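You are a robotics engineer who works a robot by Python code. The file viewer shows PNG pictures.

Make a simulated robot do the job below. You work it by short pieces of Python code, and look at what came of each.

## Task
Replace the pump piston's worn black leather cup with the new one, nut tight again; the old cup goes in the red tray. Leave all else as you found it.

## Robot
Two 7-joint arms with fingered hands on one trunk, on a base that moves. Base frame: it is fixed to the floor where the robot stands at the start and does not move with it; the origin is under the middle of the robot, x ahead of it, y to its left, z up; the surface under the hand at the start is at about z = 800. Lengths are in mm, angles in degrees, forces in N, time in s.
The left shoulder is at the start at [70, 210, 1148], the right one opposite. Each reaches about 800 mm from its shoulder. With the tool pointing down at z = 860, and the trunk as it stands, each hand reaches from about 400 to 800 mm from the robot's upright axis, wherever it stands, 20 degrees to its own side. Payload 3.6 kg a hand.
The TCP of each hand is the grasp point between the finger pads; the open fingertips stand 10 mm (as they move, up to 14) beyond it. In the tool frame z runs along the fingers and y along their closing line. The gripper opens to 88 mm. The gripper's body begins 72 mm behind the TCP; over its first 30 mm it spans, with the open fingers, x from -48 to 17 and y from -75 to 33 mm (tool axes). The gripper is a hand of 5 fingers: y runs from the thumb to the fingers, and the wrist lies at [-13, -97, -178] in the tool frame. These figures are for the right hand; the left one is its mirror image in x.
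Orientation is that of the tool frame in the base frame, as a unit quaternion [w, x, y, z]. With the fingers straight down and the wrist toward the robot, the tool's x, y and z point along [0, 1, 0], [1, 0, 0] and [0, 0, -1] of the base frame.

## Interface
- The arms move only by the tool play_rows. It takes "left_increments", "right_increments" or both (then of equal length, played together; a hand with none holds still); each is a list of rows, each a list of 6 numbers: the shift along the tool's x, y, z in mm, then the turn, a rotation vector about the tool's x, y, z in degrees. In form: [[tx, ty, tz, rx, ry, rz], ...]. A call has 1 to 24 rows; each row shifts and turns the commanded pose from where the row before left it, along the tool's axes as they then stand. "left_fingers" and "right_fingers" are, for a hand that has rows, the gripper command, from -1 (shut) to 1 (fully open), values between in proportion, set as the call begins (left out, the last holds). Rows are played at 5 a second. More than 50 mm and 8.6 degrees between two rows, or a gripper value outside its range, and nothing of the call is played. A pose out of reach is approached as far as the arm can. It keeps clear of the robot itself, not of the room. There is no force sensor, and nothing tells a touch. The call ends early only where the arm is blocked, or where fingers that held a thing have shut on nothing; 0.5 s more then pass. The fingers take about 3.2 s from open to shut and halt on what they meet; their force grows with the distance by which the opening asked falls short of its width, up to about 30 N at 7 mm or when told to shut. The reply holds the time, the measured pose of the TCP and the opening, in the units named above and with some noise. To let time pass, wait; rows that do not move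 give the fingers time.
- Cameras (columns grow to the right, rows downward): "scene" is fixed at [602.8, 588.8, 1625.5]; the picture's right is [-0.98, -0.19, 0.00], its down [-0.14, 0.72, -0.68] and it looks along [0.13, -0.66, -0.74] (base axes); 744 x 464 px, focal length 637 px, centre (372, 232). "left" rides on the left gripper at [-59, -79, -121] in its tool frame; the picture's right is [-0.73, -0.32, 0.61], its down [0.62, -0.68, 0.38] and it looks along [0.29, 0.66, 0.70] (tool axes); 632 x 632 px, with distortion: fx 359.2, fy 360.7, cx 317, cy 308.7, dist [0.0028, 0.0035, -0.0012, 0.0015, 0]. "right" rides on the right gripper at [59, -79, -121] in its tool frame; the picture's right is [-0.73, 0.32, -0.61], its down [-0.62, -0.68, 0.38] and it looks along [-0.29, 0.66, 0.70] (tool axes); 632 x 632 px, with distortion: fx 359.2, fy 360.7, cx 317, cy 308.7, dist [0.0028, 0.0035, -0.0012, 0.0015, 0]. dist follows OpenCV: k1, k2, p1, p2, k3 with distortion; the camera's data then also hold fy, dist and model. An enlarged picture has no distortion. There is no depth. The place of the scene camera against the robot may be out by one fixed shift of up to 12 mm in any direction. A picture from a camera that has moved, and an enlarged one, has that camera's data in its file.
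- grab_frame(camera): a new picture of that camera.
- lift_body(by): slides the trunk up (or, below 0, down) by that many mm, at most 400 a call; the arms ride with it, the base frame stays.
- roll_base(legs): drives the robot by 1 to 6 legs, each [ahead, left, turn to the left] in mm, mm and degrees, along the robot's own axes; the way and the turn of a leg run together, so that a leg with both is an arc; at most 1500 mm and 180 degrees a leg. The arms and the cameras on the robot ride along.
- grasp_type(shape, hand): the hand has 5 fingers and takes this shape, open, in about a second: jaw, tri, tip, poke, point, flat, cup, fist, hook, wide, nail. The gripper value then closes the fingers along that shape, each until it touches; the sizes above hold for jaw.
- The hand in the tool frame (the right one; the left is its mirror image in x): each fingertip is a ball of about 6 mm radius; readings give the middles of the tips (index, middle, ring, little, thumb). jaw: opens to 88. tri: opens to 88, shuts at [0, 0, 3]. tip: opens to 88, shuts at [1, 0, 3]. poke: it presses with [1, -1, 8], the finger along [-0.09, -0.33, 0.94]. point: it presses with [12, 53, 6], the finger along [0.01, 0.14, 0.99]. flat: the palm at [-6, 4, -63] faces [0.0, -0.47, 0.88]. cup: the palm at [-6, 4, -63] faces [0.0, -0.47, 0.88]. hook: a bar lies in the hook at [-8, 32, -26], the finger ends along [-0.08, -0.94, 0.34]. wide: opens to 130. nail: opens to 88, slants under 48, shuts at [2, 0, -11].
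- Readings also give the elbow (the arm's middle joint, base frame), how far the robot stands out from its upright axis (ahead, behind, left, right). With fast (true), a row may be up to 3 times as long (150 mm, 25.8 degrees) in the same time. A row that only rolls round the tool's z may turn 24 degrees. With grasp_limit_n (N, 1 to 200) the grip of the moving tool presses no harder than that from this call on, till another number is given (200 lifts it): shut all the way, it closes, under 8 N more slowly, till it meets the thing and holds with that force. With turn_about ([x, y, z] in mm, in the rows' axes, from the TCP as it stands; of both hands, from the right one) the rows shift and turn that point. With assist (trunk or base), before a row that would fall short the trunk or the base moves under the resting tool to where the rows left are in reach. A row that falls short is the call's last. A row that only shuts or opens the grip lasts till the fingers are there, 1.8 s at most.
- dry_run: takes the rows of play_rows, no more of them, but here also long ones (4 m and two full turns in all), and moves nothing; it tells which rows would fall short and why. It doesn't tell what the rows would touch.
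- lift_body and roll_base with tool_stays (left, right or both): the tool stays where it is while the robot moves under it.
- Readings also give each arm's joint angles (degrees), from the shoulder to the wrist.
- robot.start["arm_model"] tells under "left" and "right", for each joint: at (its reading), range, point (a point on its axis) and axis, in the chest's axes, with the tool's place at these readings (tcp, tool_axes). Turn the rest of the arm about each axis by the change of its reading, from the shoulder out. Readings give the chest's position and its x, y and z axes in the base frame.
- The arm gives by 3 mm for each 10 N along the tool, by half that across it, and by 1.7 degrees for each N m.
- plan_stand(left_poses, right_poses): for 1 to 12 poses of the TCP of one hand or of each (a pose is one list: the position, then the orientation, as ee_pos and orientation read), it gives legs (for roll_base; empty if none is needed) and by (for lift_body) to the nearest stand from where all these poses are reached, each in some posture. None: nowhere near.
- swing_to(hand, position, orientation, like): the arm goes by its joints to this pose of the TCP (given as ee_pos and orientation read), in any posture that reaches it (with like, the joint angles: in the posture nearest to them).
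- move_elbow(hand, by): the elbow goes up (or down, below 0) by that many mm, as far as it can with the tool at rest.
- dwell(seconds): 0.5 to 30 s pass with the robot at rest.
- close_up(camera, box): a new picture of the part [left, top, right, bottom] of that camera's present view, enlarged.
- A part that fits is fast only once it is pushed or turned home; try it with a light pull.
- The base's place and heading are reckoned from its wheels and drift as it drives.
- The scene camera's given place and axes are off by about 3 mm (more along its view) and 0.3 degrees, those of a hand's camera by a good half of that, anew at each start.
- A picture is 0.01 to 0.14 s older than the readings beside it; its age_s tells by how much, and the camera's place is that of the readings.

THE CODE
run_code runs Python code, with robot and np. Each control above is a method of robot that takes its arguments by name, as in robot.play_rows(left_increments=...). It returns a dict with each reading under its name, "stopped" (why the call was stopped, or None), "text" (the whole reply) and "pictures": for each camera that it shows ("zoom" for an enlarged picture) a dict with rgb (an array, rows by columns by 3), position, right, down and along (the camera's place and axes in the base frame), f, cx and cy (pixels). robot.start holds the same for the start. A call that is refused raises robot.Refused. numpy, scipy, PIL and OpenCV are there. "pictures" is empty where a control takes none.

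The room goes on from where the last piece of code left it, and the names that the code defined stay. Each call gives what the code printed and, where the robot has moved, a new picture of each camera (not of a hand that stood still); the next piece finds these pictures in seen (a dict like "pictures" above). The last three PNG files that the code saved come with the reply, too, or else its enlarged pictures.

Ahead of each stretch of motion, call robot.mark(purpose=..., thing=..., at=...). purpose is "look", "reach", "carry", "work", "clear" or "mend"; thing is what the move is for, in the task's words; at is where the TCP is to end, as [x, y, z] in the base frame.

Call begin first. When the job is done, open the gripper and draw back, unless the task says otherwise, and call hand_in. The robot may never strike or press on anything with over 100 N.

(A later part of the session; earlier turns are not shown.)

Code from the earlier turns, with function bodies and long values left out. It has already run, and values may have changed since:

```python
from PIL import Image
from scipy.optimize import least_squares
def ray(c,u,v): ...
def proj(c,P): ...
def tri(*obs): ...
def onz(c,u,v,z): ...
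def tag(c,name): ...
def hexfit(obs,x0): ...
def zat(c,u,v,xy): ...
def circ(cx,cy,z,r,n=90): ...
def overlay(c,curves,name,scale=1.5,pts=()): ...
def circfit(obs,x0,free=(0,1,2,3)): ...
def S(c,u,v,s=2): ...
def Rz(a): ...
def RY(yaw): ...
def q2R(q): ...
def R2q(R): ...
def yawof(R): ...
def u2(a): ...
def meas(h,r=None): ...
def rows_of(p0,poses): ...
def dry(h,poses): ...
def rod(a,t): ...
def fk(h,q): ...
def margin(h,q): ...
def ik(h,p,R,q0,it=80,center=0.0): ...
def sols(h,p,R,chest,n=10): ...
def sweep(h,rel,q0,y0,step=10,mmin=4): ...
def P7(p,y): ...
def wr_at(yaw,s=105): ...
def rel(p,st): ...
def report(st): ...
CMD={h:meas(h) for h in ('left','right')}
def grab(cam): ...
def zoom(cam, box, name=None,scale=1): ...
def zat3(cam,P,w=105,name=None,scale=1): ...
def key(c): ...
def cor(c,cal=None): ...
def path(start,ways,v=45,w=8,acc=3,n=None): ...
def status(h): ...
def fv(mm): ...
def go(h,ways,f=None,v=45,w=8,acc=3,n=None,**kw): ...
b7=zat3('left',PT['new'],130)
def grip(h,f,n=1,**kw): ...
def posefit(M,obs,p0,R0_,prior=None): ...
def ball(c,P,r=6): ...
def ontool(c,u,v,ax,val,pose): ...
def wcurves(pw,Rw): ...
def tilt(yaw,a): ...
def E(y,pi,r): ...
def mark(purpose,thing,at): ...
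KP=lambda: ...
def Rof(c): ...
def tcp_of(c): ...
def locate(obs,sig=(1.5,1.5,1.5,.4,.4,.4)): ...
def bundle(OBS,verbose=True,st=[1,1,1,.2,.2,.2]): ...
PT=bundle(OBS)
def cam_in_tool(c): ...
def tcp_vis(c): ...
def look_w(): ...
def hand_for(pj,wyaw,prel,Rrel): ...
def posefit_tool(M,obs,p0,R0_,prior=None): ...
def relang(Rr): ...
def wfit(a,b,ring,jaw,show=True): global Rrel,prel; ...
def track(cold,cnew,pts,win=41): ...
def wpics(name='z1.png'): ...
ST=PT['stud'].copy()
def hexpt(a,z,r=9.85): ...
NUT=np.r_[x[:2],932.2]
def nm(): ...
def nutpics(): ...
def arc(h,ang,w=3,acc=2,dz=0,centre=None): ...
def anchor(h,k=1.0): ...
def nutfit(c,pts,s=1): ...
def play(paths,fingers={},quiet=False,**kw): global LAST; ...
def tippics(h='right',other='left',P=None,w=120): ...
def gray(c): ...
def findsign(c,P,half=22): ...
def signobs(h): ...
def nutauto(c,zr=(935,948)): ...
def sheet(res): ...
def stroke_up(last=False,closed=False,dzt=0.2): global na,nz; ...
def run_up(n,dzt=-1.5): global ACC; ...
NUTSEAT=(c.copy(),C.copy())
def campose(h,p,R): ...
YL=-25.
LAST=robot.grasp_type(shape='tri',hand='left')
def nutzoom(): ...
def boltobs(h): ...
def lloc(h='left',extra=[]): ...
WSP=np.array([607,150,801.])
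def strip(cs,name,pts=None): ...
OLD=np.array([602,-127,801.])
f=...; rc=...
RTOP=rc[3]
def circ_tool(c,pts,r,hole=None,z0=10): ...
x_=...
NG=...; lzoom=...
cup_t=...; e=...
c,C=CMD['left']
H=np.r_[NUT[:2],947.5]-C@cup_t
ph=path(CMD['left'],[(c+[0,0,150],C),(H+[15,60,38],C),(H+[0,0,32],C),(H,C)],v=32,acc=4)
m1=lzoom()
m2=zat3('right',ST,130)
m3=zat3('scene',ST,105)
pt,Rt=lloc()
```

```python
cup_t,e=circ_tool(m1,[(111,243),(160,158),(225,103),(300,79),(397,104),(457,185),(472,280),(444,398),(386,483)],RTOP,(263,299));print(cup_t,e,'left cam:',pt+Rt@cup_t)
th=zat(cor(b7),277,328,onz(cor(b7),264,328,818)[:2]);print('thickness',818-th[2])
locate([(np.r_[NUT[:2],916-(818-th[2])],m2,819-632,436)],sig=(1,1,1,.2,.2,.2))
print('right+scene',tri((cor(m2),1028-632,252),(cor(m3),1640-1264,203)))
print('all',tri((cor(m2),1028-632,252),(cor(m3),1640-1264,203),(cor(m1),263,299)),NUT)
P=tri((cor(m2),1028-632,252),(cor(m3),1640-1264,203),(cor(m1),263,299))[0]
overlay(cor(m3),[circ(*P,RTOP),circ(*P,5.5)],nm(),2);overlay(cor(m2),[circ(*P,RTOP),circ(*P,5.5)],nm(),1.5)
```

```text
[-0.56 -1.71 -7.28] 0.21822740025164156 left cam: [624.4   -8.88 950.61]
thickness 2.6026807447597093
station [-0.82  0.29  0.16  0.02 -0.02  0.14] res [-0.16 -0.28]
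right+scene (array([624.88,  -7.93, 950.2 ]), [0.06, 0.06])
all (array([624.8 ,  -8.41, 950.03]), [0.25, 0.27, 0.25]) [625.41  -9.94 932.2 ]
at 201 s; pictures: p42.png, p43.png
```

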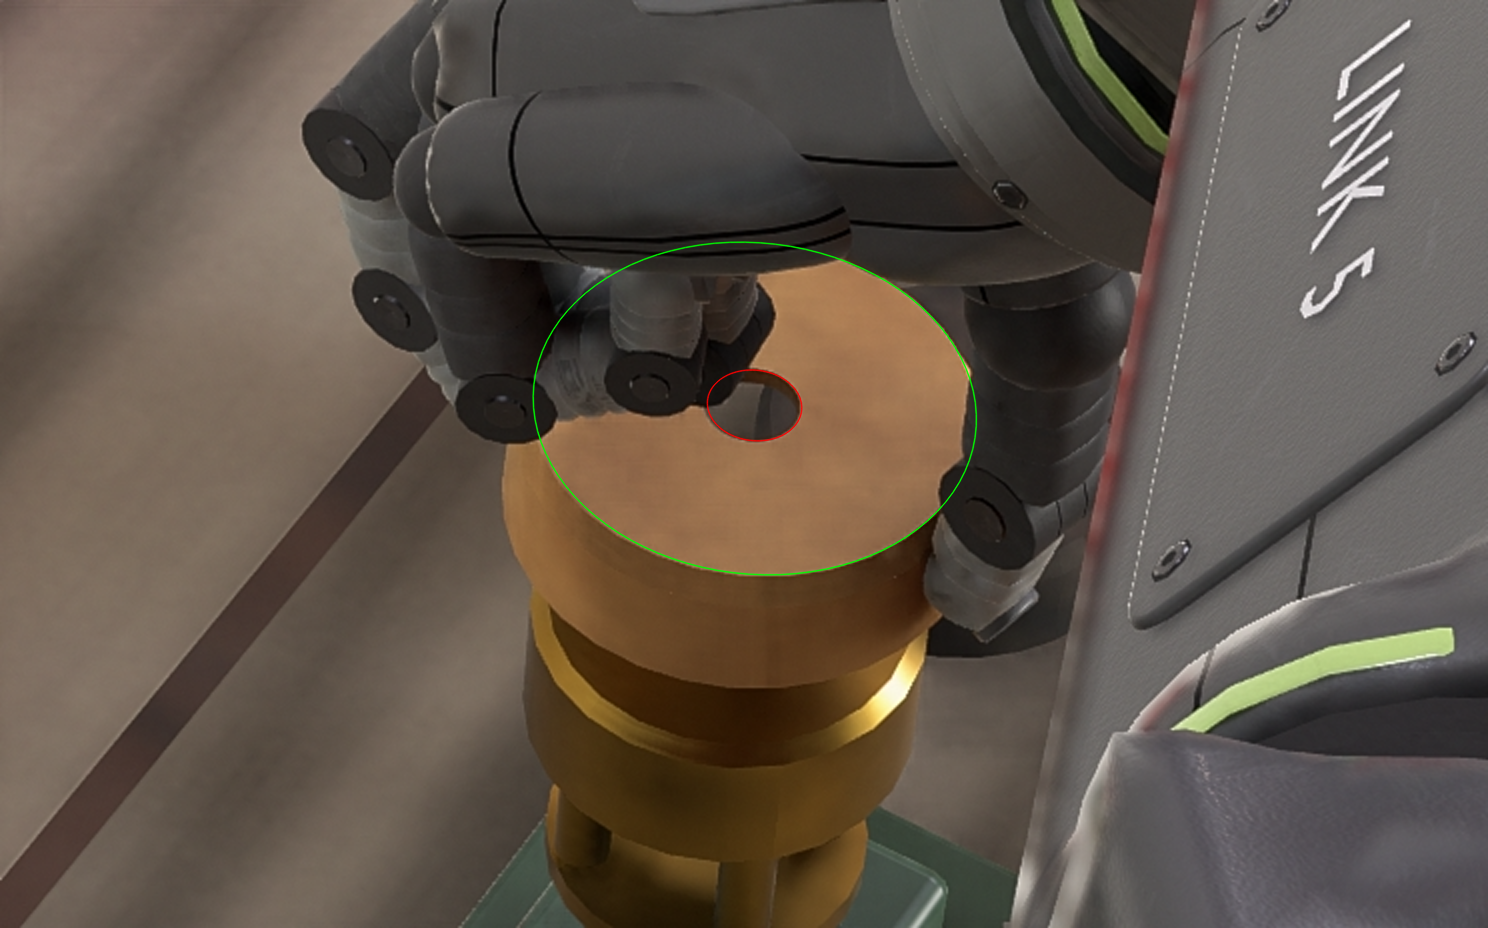

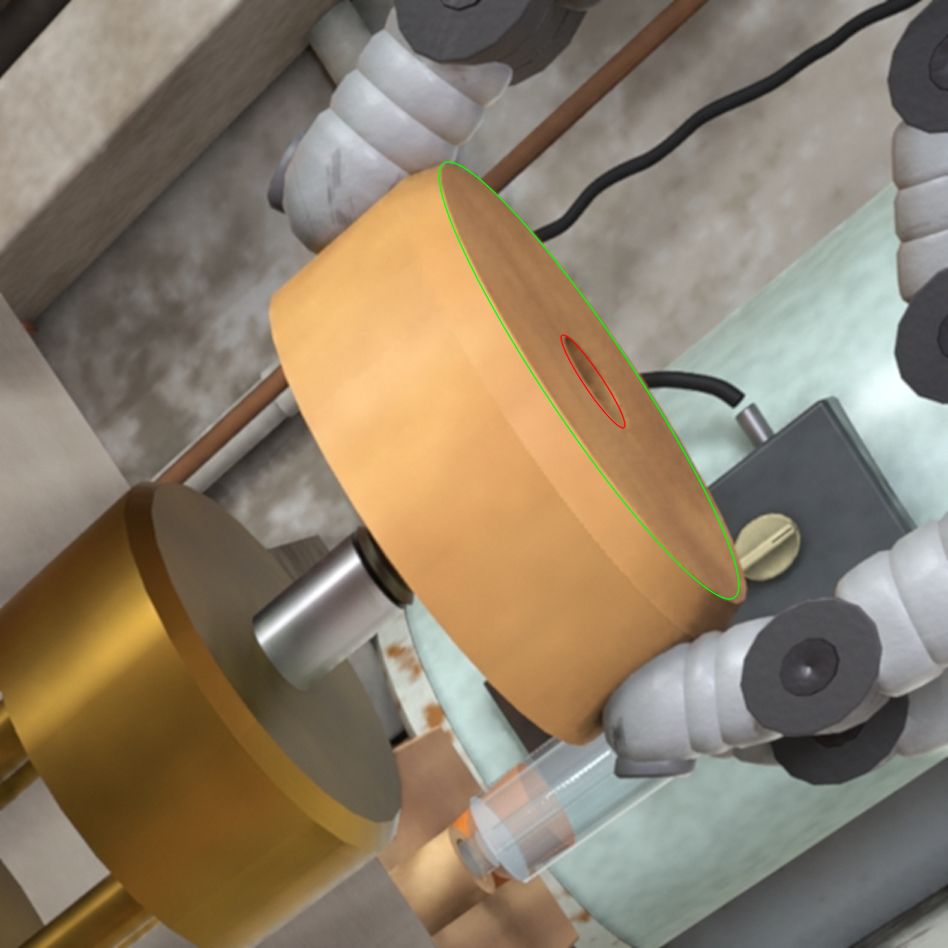

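```python
c,C=CMD['left'];d=np.r_[NUT[:2]-P[:2],0];cupoff=P-c
go('left',[(c+d+[0,0,-3],C),(c+d+[0,0,-8],C),(c+d+[0,0,-15],C)],v=3.5,acc=2);print(LAST['left_fingertips'])
m1=lzoom();m2=zat3('right',ST-[0,0,10],130);m3=zat3('scene',ST,105);strip([m1,m2,m3],nm(),[ST])
```

```text
left t 202.3 pos [629.   -9.3 928.9] yaw -25.16 err [1.66 2.47 3.26] [-0.19 -0.12 -0.16] w 48.4 q [  97.   17. -104.  111.   54.  -66.   80.] stop None
[[-7.1, 28.0, 2.9], [7.0, 28.8, 2.6], [19.7, -5.2, -55.1], [30.1, -5.7, -59.0], [-0.2, -33.0, 2.2]]
at 202 s; pictures: scene, left, p44.png
```

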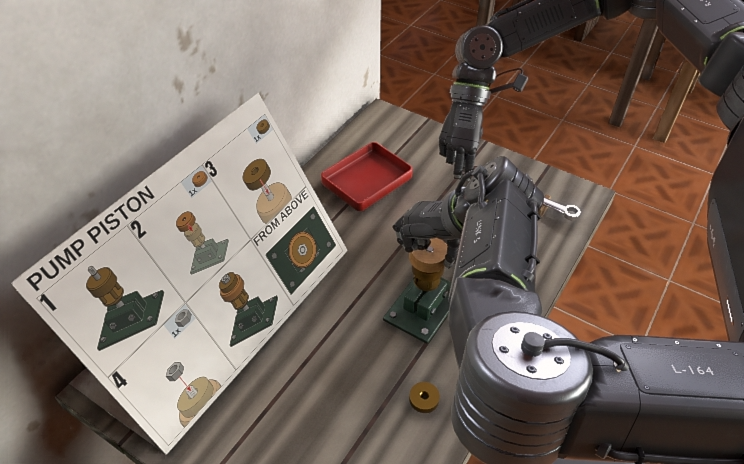

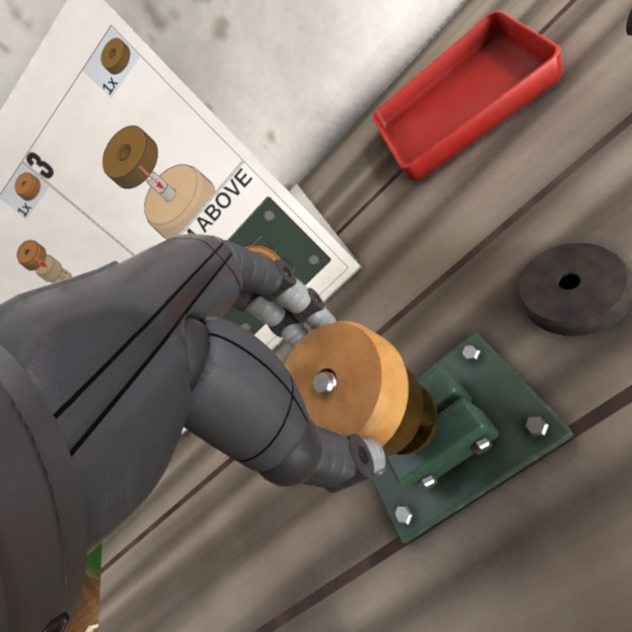

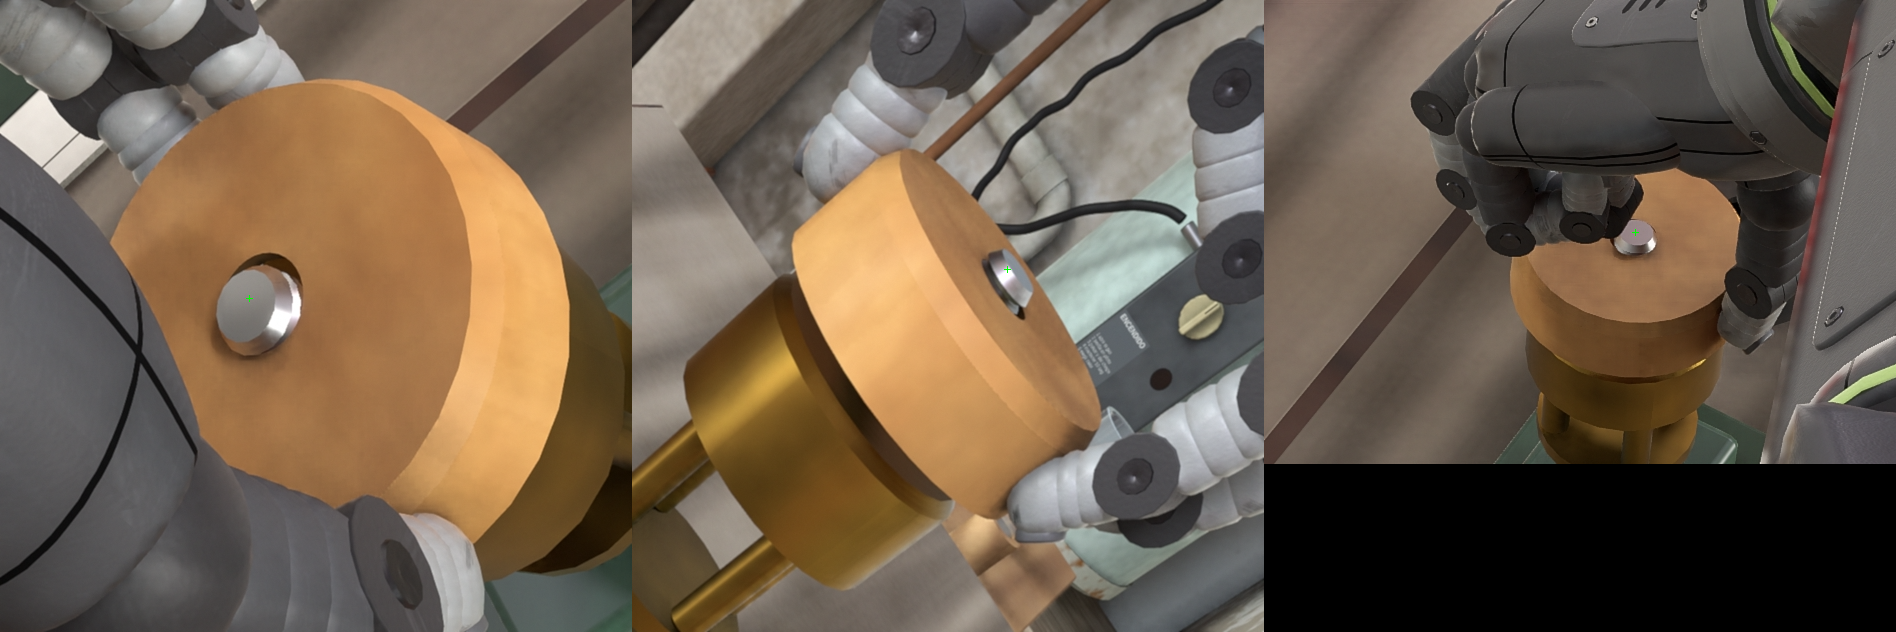

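```python
c,C=CMD['left'];d=-0.9*u2(YL)
mark('work','new cup',c+d+[0,0,-21])
go('left',[(c+d+[0,0,-3],C),(c+d+[0,0,-8],C),(c+d+[0,0,-20.7],C)],v=3.5,acc=2);print(LAST['left_fingertips'])
m1=lzoom();m2=zat3('right',ST-[0,0,18],130);m3=zat3('scene',ST-[0,0,15],105);strip([m1,m2,m3],nm(),[ST])
```

```text
left t 204.0 pos [628.4 -10.2 909.2] yaw -25.07 err [1.87 1.19 4.26] [-0.19 -0.12 -0.07] w 48.4 q [  94.   17. -105.  110.   51.  -65.   82.] stop None
[[-7.1, 28.0, 2.9], [7.7, 27.6, 3.8], [19.7, -5.2, -55.1], [30.1, -5.7, -59.0], [1.1, -32.8, 3.3]]
at 204 s; pictures: scene, left, p45.png
```

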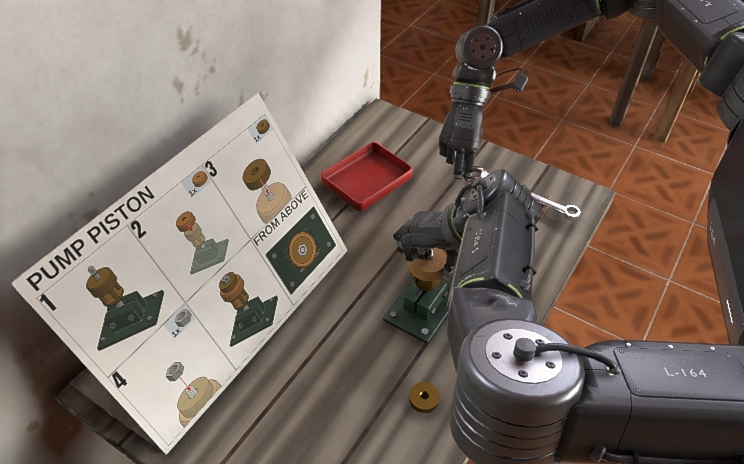

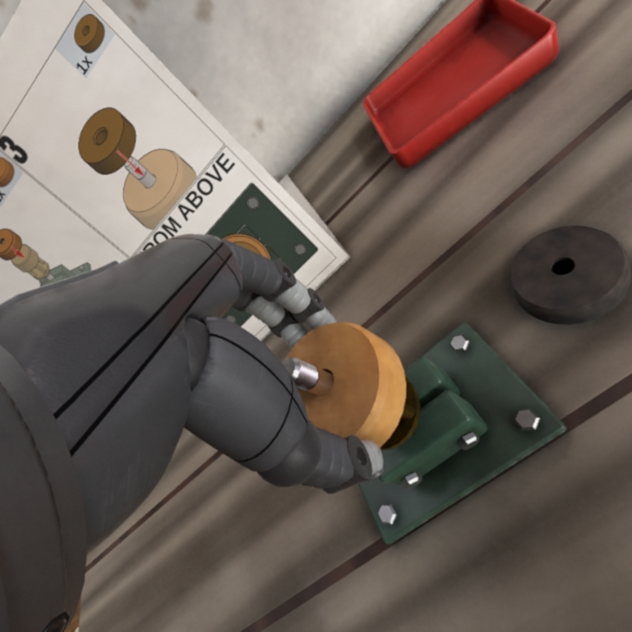

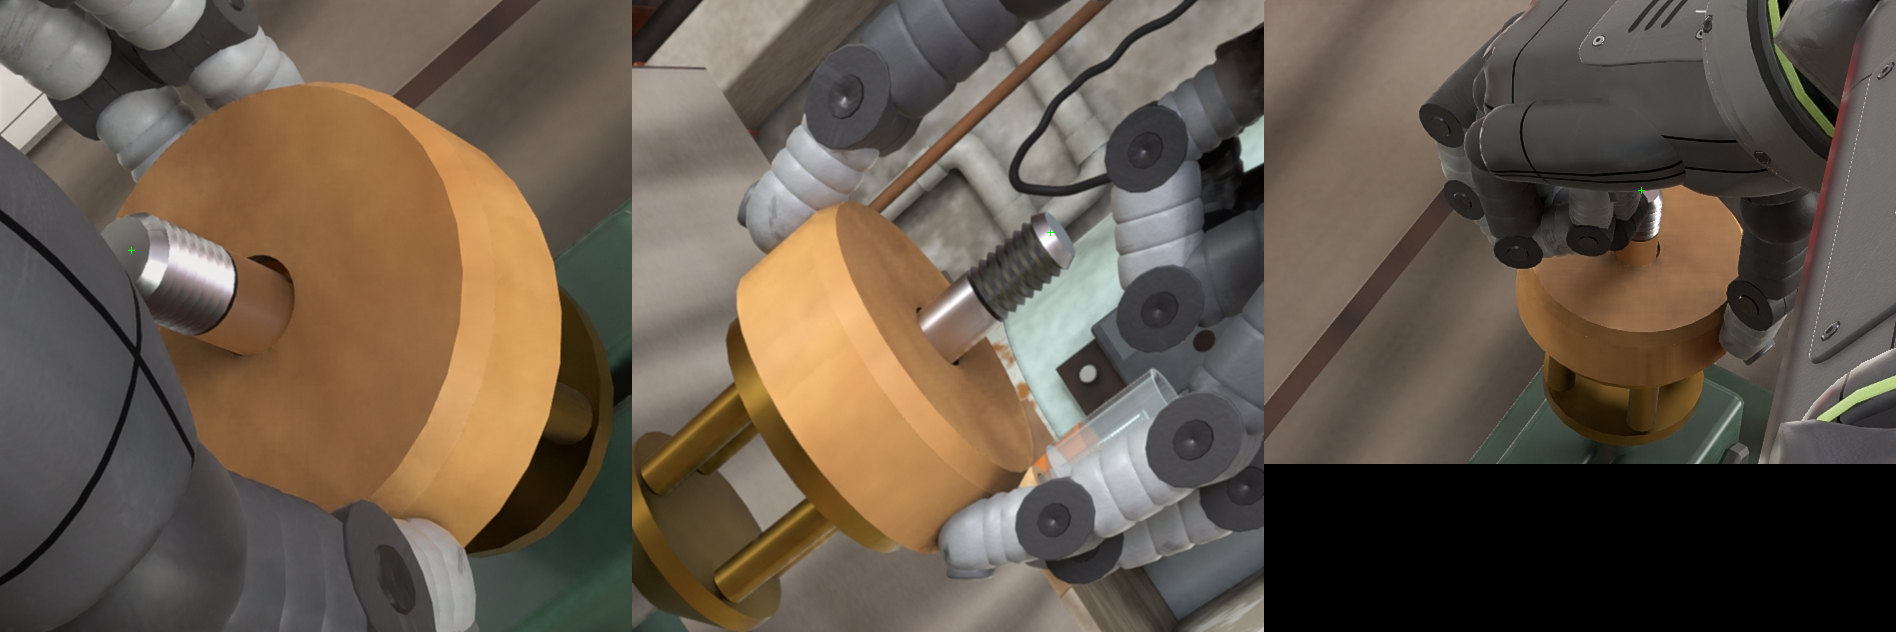

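```python
locate([('stud',m2,1059-632,236)],sig=(1,1,1,.2,.2,.2))
overlay(cor(m2),[circ(*NUT[:2],916,RTOP),circ(*NUT[:2],898.5,28)],nm(),1.5)
s1=zat3('scene',WSP+[0,0,12],105);overlay(cor(s1),[circ(*WSP[:2],813,21.1)],nm(),1.5)
strip([nutzoom()],nm())
```

```text
station [-0.78  0.16 -0.44 -0.07 -0.01  0.13] res [-0.28 -0.14]
at 204 s; pictures: p46.png, p47.png, p48.png
```

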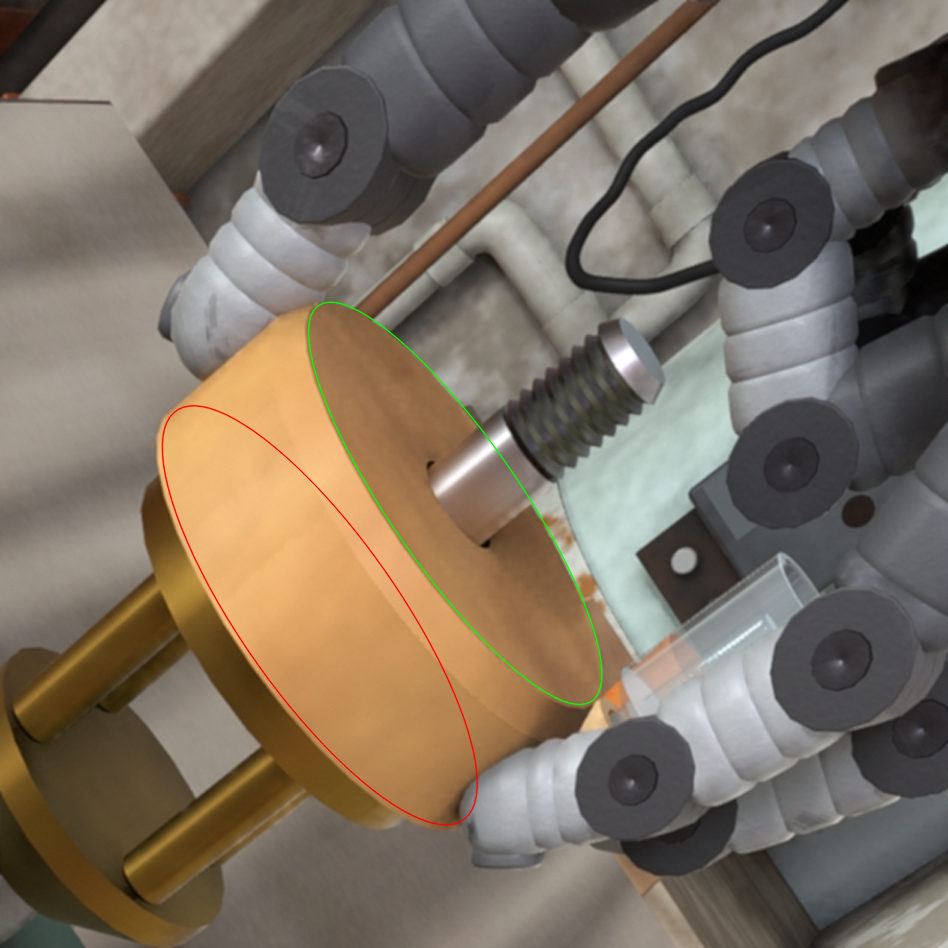

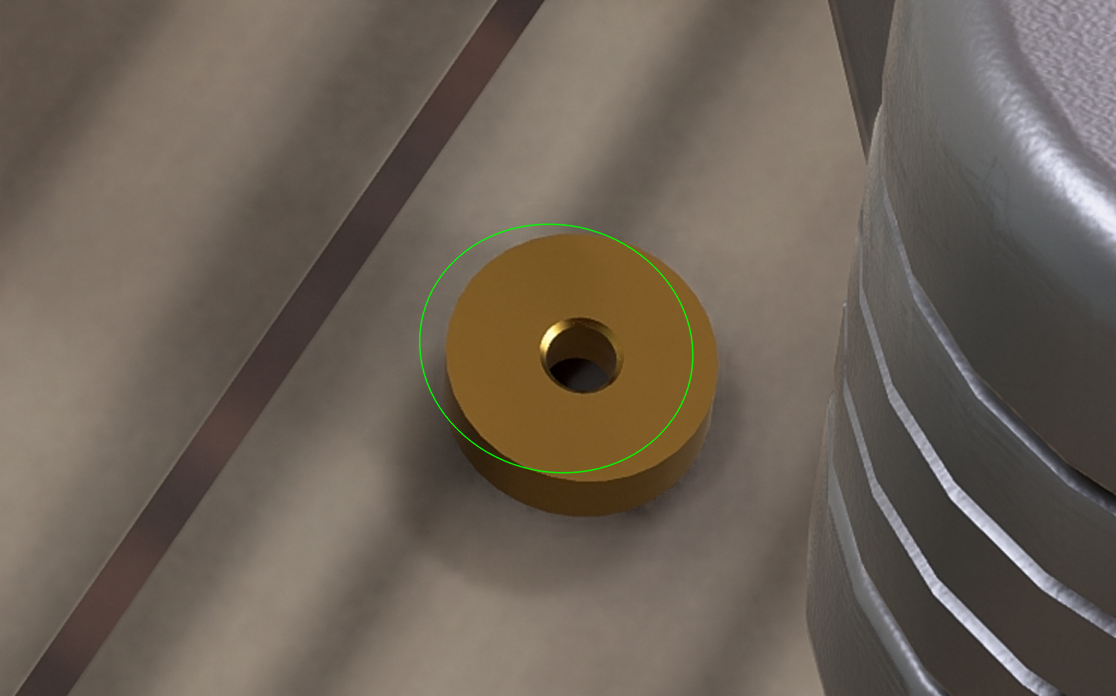

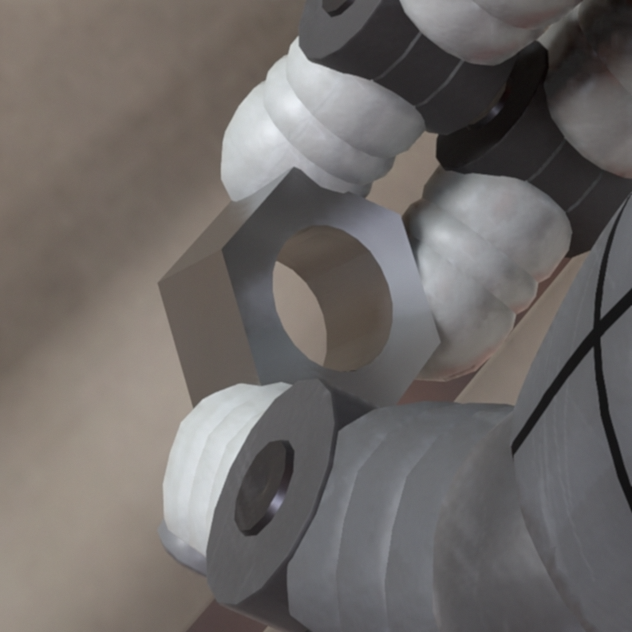

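```python
WP=onz(*S(cor(s1),581,355,1.5),813);print(WP)
mark('clear','new cup',np.r_[NUT[:2],960])
grip('left',fv(72))
anchor('left',.8);c,C=CMD['left'];G2=np.r_[WP[:2],811.2]+2.0*u2(YL)
ph=path(CMD['left'],[(c+[0,0,62],C),(G2+[0,0,160],C),(G2+[0,0,20],C)],v=36,acc=3)
print([(int(np.linalg.norm(p[:2]-NUT[:2])),int(p[2])) for p,R in ph])
mark('reach','brass plate',G2)
play({'left':ph})
m1=zat3('left',WP,150);strip([m1],nm(),[WP])
```

```text
[602.95 150.75 813.  ]
left t 205.7 pos [627.3 -10.9 907.6] yaw -25.07 err [0.77 0.49 2.66] [-0.29 -0.18 -0.07] w 71.4 q [  94.   16. -105.  110.   51.  -65.   82.] stop None
[[-7.7, 41.3, 2.7], [7.9, 42.5, 3.0], [21.2, -6.2, -47.1], [31.2, -5.8, -54.2], [0.1, -43.3, 2.1]]
[(1, 918), (6, 939), (30, 960), (62, 969), (95, 968), (125, 955), (144, 928), (155, 897), (159, 864), (161, 842), (161, 831)]
left t 208.5 pos [609.4 152.  831.6] yaw -24.75 err [4.64 2.09 0.4 ] [-0.16  0.04  0.25] w 71.4 q [  86.   46. -114.  124.   33.  -55.   76.] stop None
at 208 s; pictures: scene, left, p49.png
```

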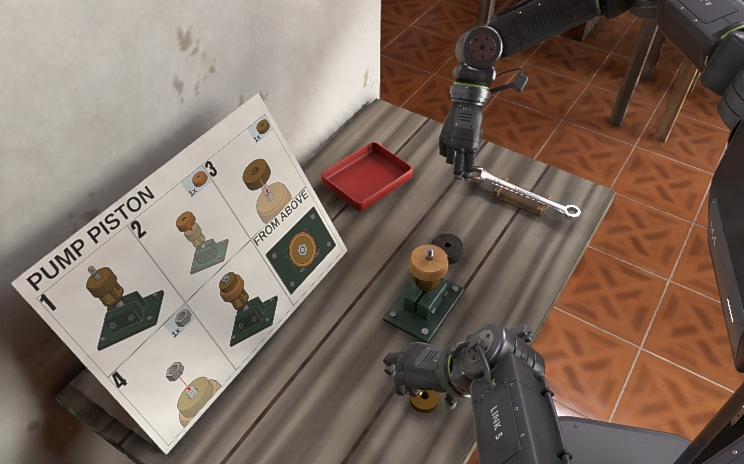

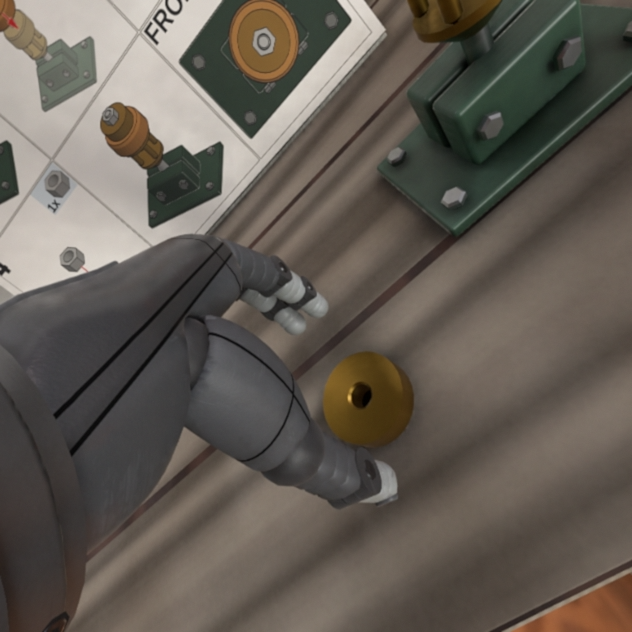

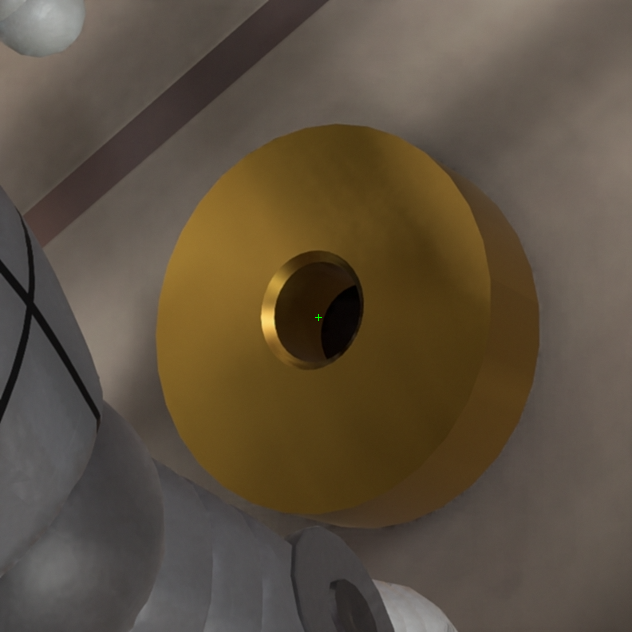

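```python
x_,e=circ_tool(m1,[(157,335),(190,222),(255,150),(335,124),(430,152),(478,222),(491,300),(465,410),(400,485),(305,515),(215,487),(170,415)],21.1,(312,310));print(x_,e)
ob=signobs('left');locate(ob+[(WP,m1,312,310)],sig=(1,1,1,.2,.2,.2));print(tcp_vis(m1)[0])
C=CMD['left'][1];pt=WP-C@x_;print(pt,meas('left')[0])
if np.linalg.norm(pt-meas('left')[0])<4:
    CMD['left']=(pt,C)
    G2=WP-C@[0,-1.8,-1.0]-[0,0,.5]
    go('left',[(G2+[0,0,10],C),(G2,C)],f=fv(58),v=7,acc=2)
    grip('left',-1,grasp_limit_n=14)
    m0=lzoom()
    if 29<LAST['left_width']<43:
        c,C=CMD['left'];H=np.r_[NUT[:2],957]-C@[0,-1.8,-1.0]
        mark('carry','brass plate',np.r_[H[:2],927])
        ph=path(CMD['left'],[(c+[0,0,140],C),(H+[-5,50,14],C),(H+[0,0,12],C),(H,C)],v=26,acc=4)
        print([(int(np.linalg.norm(p[:2]-NUT[:2])),int(p[2])) for p,R in ph])
        play({'left':ph});print(LAST['left_fingertips'])
        m1=lzoom();m2=zat3('right',ST+[0,0,8],130);m3=zat3('scene',ST+[0,0,8],105);pt,Rt=lloc();strip([m1,m2,m3],nm(),[ST])
```

```text
[-0.59 -2.52 18.84] 0.5012726147318212
station [-0.79  0.22 -0.36 -0.06  0.16 -0.13] res [ 0.65  0.31 -0.36  0.7   0.19 -0.92 -0.07 -0.03 -0.13  0.13]
[605.52 150.32 831.81]
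[605.49 150.22 831.84] [609.4 152.  831.6]
at 208 s; pictures: 704_zoom.png, 706_zoom.png, 708_zoom.png
```

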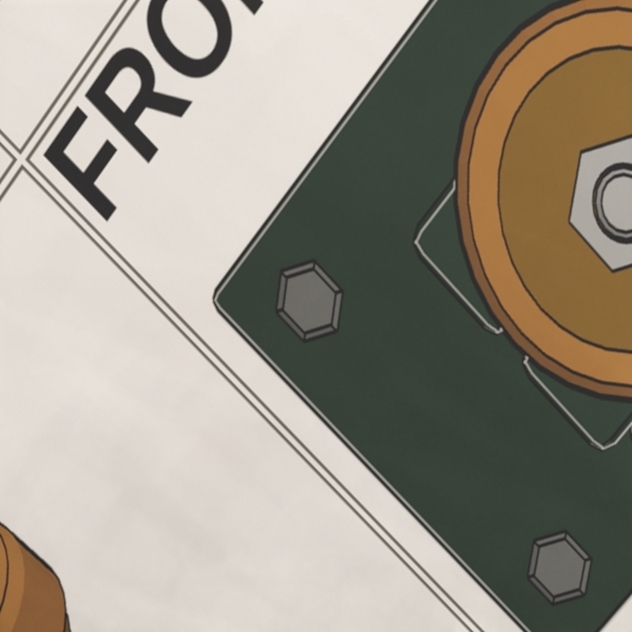

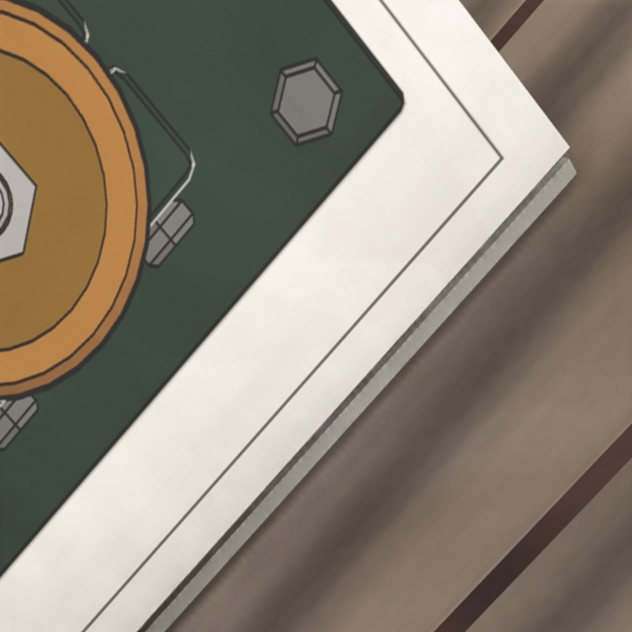

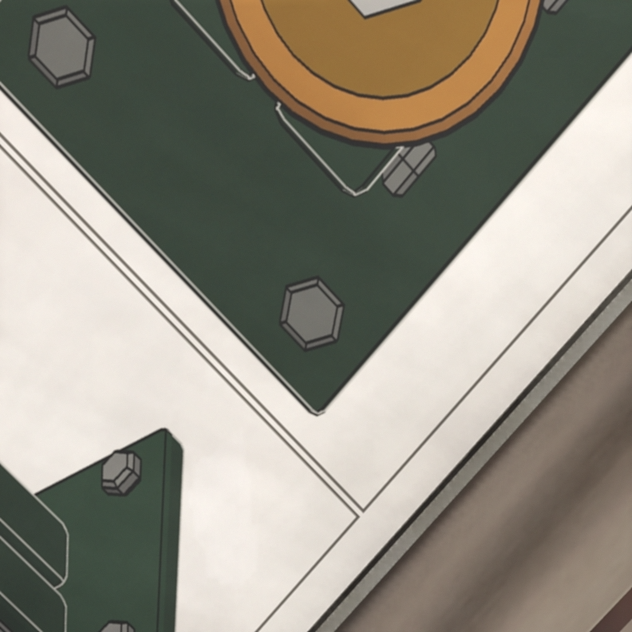

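```python
CMD['left']=(pt,C)
G2=WP-C@[0,-1.8,-1.0]-[0,0,.5]
go('left',[(G2+[0,0,10],C),(G2,C)],f=fv(58),v=7,acc=2)
grip('left',-1,grasp_limit_n=14)
m0=lzoom()
if 29<LAST['left_width']<43:
    c,C=CMD['left'];H=np.r_[NUT[:2],957]-C@[0,-1.8,-1.0]
    mark('carry','brass plate',np.r_[H[:2],927])
    ph=path(CMD['left'],[(c+[0,0,150],C),(H+[-8,65,16],C),(H+[0,0,12],C),(H,C)],v=26,acc=4)
    print([(int(np.linalg.norm(p[:2]-NUT[:2])),int(p[2])) for p,R in ph])
    play({'left':ph});print(LAST['left_fingertips'])
    m1=lzoom();m2=zat3('right',ST+[0,0,8],130);m3=zat3('scene',ST+[0,0,8],105);pt,Rt=lloc();strip([m1,m2,m3],nm(),[ST])
else: strip([m0],nm())
```

```text
left t 209.7 pos [604.6 150.7 810.5] yaw -24.75 err [ 0.02  0.71 -1.  ] [-0.16  0.04  0.25] w 57.6 q [  82.   46. -114.  123.   29.  -54.   77.] stop None
left t 211.6 pos [604.6 150.7 810.4] yaw -24.65 err [ 0.02  0.71 -1.1 ] [-0.19 -0.12  0.35] w 33.9 q [  82.   46. -114.  123.   29.  -54.   77.] stop None
[[-8.1, 22.0, 2.6], [7.5, 22.7, 2.9], [20.5, -5.8, -50.6], [30.3, -6.8, -56.2], [0.5, -24.9, 2.0]]
[(161, 817), (161, 829), (160, 848), (158, 872), (155, 896), (150, 920), (141, 943), (126, 961), (103, 967), (78, 969), (54, 970), (30, 969), (12, 967), (1, 961), (1, 956)]
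left t 215.2 pos [625.8 -11.3 956.1] yaw -24.65 err [-1.24 -0.6   0.1 ] [-0.16  0.04  0.35] w 33.0 q [  99.   17. -102.  112.   58.  -67.   80.] stop None
[[-7.8, 22.6, 4.2], [6.5, 21.8, 3.5], [22.0, -4.1, -54.7], [31.0, -4.7, -58.6], [-2.0, -25.1, 2.4]]
['bFR', 'bNR', 'sBR', 'sTR']
station [-1.9  -1.08  0.77 -0.2   0.13 -0.14] res [ 1.74 -2.2  -0.8   1.62 -0.5   0.13 -0.31  0.13]
vis [624.32 -11.69 955.4 ] cmd [627.04 -10.7  956.  ] [-0.34  0.17  0.25]
at 215 s; pictures: scene, left, p50.png
```

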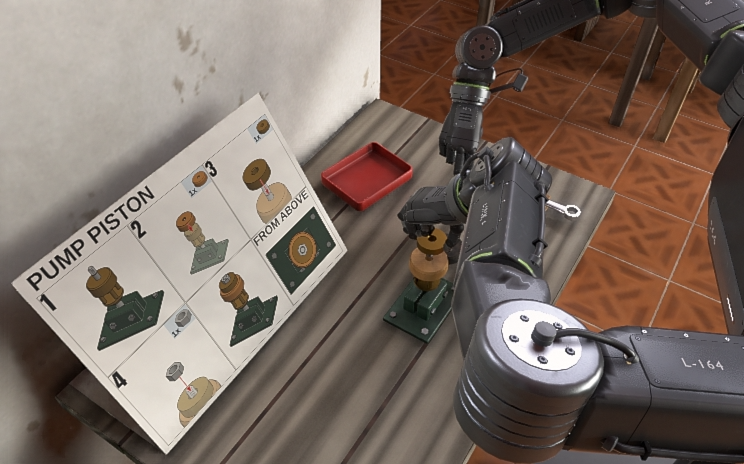

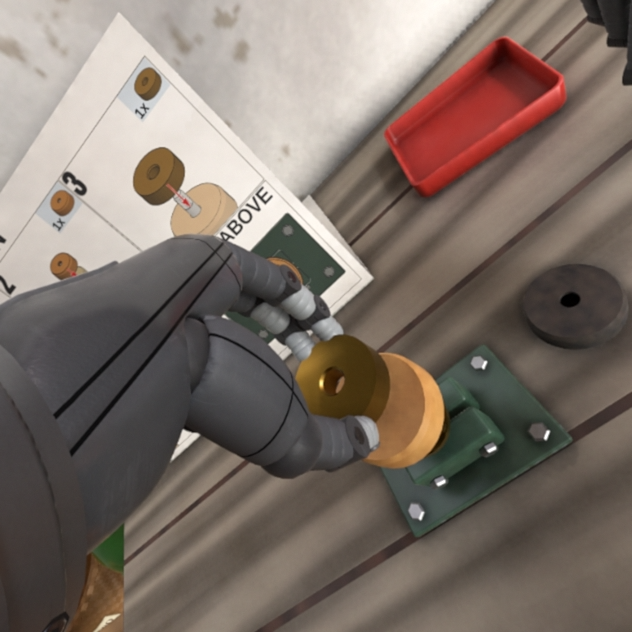

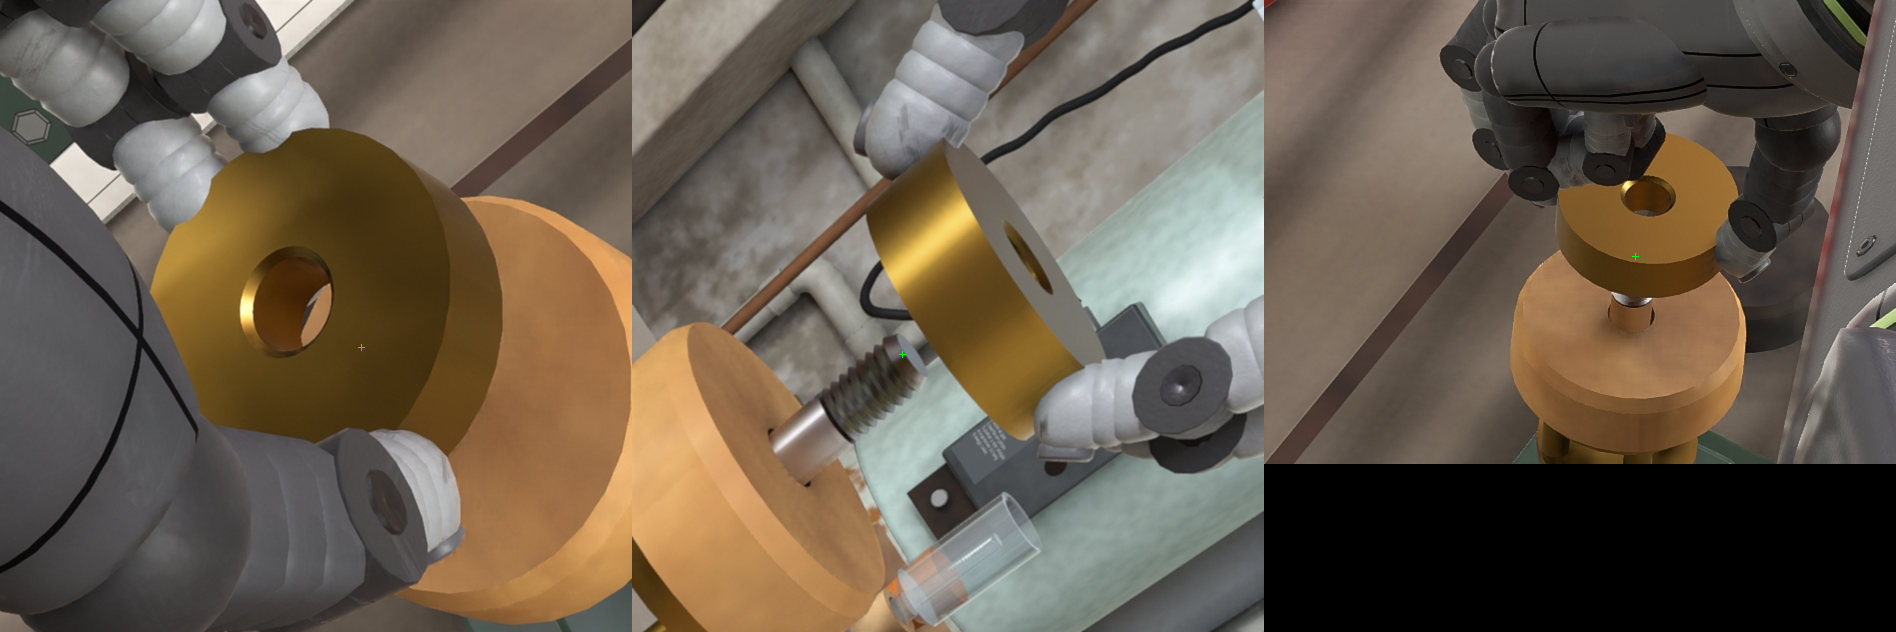

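```python
locate([('stud',m2,912-632,355)],sig=(1,1,1,.2,.2,.2))
ob=[(cor(m2),1028-632,257),(cor(m3),1648-1264,195),(cor(m1),287,302)]
print(tri(*ob[:2]),tri(*ob));P=tri(*ob)[0]
pts=[(cor(m2),[(945-632,139),(1085-632,368),(948-632,175),(985-632,252),(1035-632,322),(1010-632,190),(1075-632,290),(1105-632,358)]),(cor(m3),[(1558-1264,197),(1650-1264,264),(1739-1264,197),(1700-1264,143),(1585-1264,243),(1700-1264,253)]),(cor(m1),[(152,280),(325,128),(420,185),(450,290),(420,405),(380,142),(160,255)])]
def res(x):
    n=np.array([x[3],x[4],1.]);n/=np.linalg.norm(n);e=[]
    for c,q in pts:
        for u,v in q:
            o,d=ray(c,u,v);X=o+d*((x[:3]-o)@n)/(d@n);e.append((np.linalg.norm(X-x[:3])-21.1)*min(1,2*abs(d@n)))
    for c,u,v in ob: e+=list((proj(c,x[:3])[0]-[u,v])*.12)
    return e
s=least_squares(res,np.r_[P,0,0]);print(s.x[:3],np.degrees(s.x[3:]),np.abs(s.fun).max())
overlay(cor(m2),[circ(*P,21.1),circ(*P[:2],P[2]-12,21.1)],nm(),1.5)
```

```text
station [-0.64  0.09 -0.58 -0.09 -0.    0.1 ] res [-0.28 -0.07]
(array([624.3 , -12.83, 956.33]), [0.19, 0.19]) (array([624.32, -12.09, 956.51]), [0.42, 0.42, 0.43])
[624.31 -12.08 956.17] [-0.35 -1.97] 1.507949163818548
at 215 s; pictures: p51.png
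```

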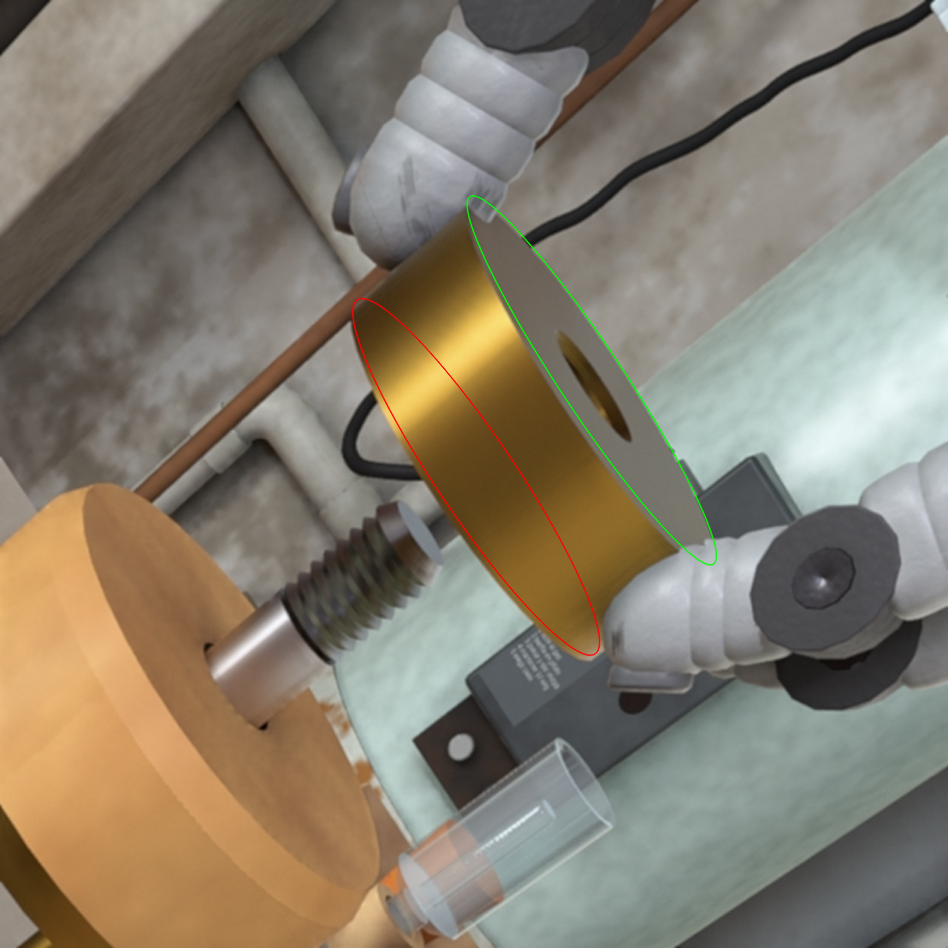

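```python
c,C=CMD['left'];d=np.array([.7,1.9,0])
go('left',[(c+d+[0,0,-2],C),(c+d+[0,0,-6],C),(c+d+[0,0,-13],C)],v=3,acc=2);print(LAST['left_fingertips'])
m1=lzoom();m2=zat3('right',ST,130);m3=zat3('scene',ST,105);strip([m1,m2,m3],nm(),[ST])
```

```text
left t 216.7 pos [626.8  -8.9 943. ] yaw -24.75 err [-0.94 -0.1   0.  ] [-0.16  0.04  0.25] w 32.2 q [  98.   18. -103.  112.   56.  -67.   80.] stop None
[[-7.8, 22.6, 4.2], [8.4, 22.9, 3.2], [22.0, -4.1, -54.7], [31.0, -4.7, -58.6], [-0.3, -25.5, 2.6]]
at 217 s; pictures: scene, left, p52.png
```

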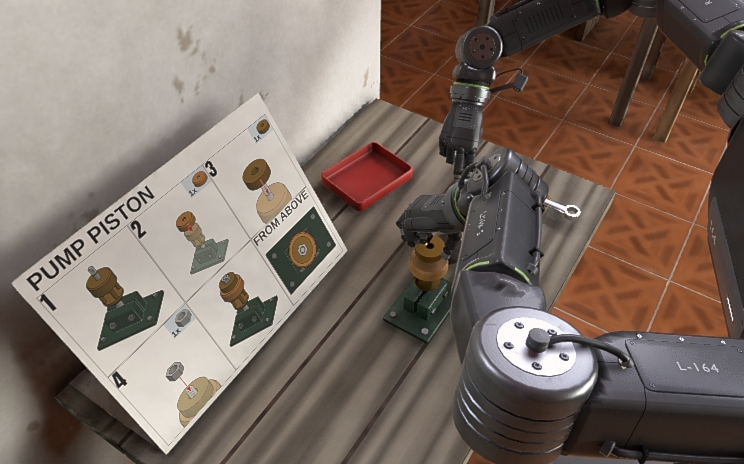

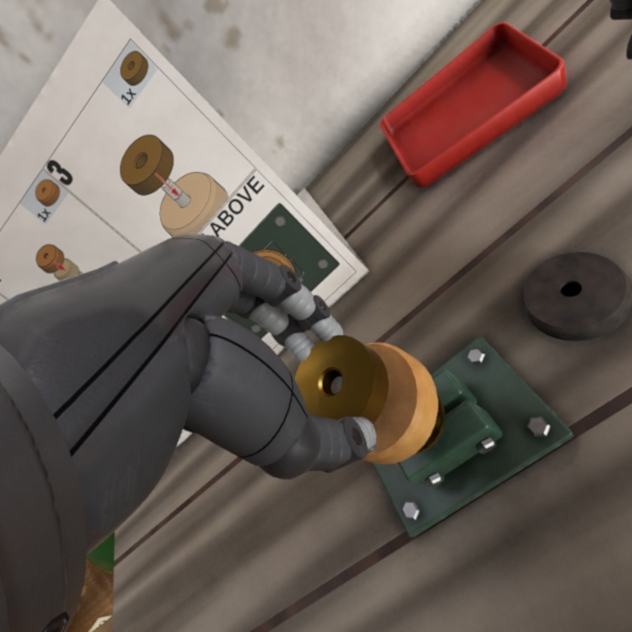

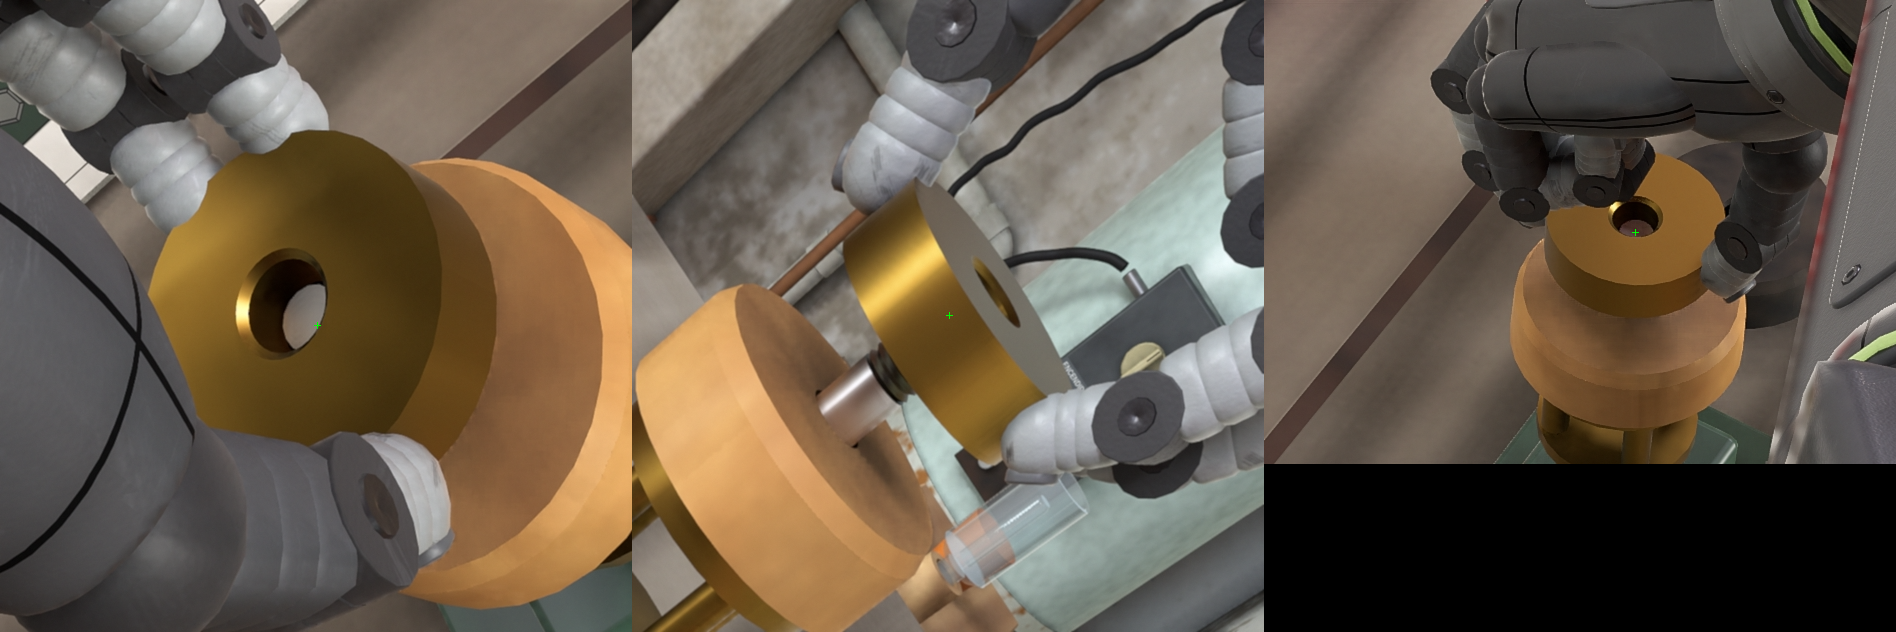

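```python
print(CMD)
print(meas('left'),meas('right'))
```

```text
{'left': (array([627.74,  -8.8 , 943.  ]), array([[ 0.42,  0.91,  0.  ],
       [ 0.91, -0.42,  0.  ],
       [ 0.  ,  0.  , -1.  ]])), 'right': (array([ 595., -250.,  875.]), array([[-1.  ,  0.07,  0.  ],
       [ 0.07,  1.  ,  0.  ],
       [ 0.  ,  0.  , -1.  ]]))}
(array([626.8,  -8.9, 943. ]), array([[ 0.42,  0.91, -0.  ],
       [ 0.91, -0.42, -0.  ],
       [-0.  ,  0.  , -1.  ]])) (array([ 595.3, -248.9,  876.6]), array([[-1.  ,  0.07,  0.  ],
       [ 0.07,  1.  , -0.  ],
       [-0.  ,  0.  , -1.  ]]))
at 217 s; pictures: none, as the robot has not moved
```

```python
a=grab('left');b=zat3('scene',NUT,130);c=grab('right')
strip([a,b,c],nm(),[ST])
Image.fromarray(grab('scene')['rgb']).resize((1488,928)).save(nm())
print(NUT,ST,NUTSEAT,LAST['left_width'],LAST['right_width'])
```

```text
[625.41  -9.94 932.2 ] [625.52  -9.91 937.33] (array([625.41,  -9.94, 940.5 ]), array([[ 0.59,  0.81,  0.  ],
       [ 0.81, -0.59,  0.  ],
       [ 0.  ,  0.  , -1.  ]])) 32.2 10.0
at 217 s; pictures: p53.png, p54.png
```

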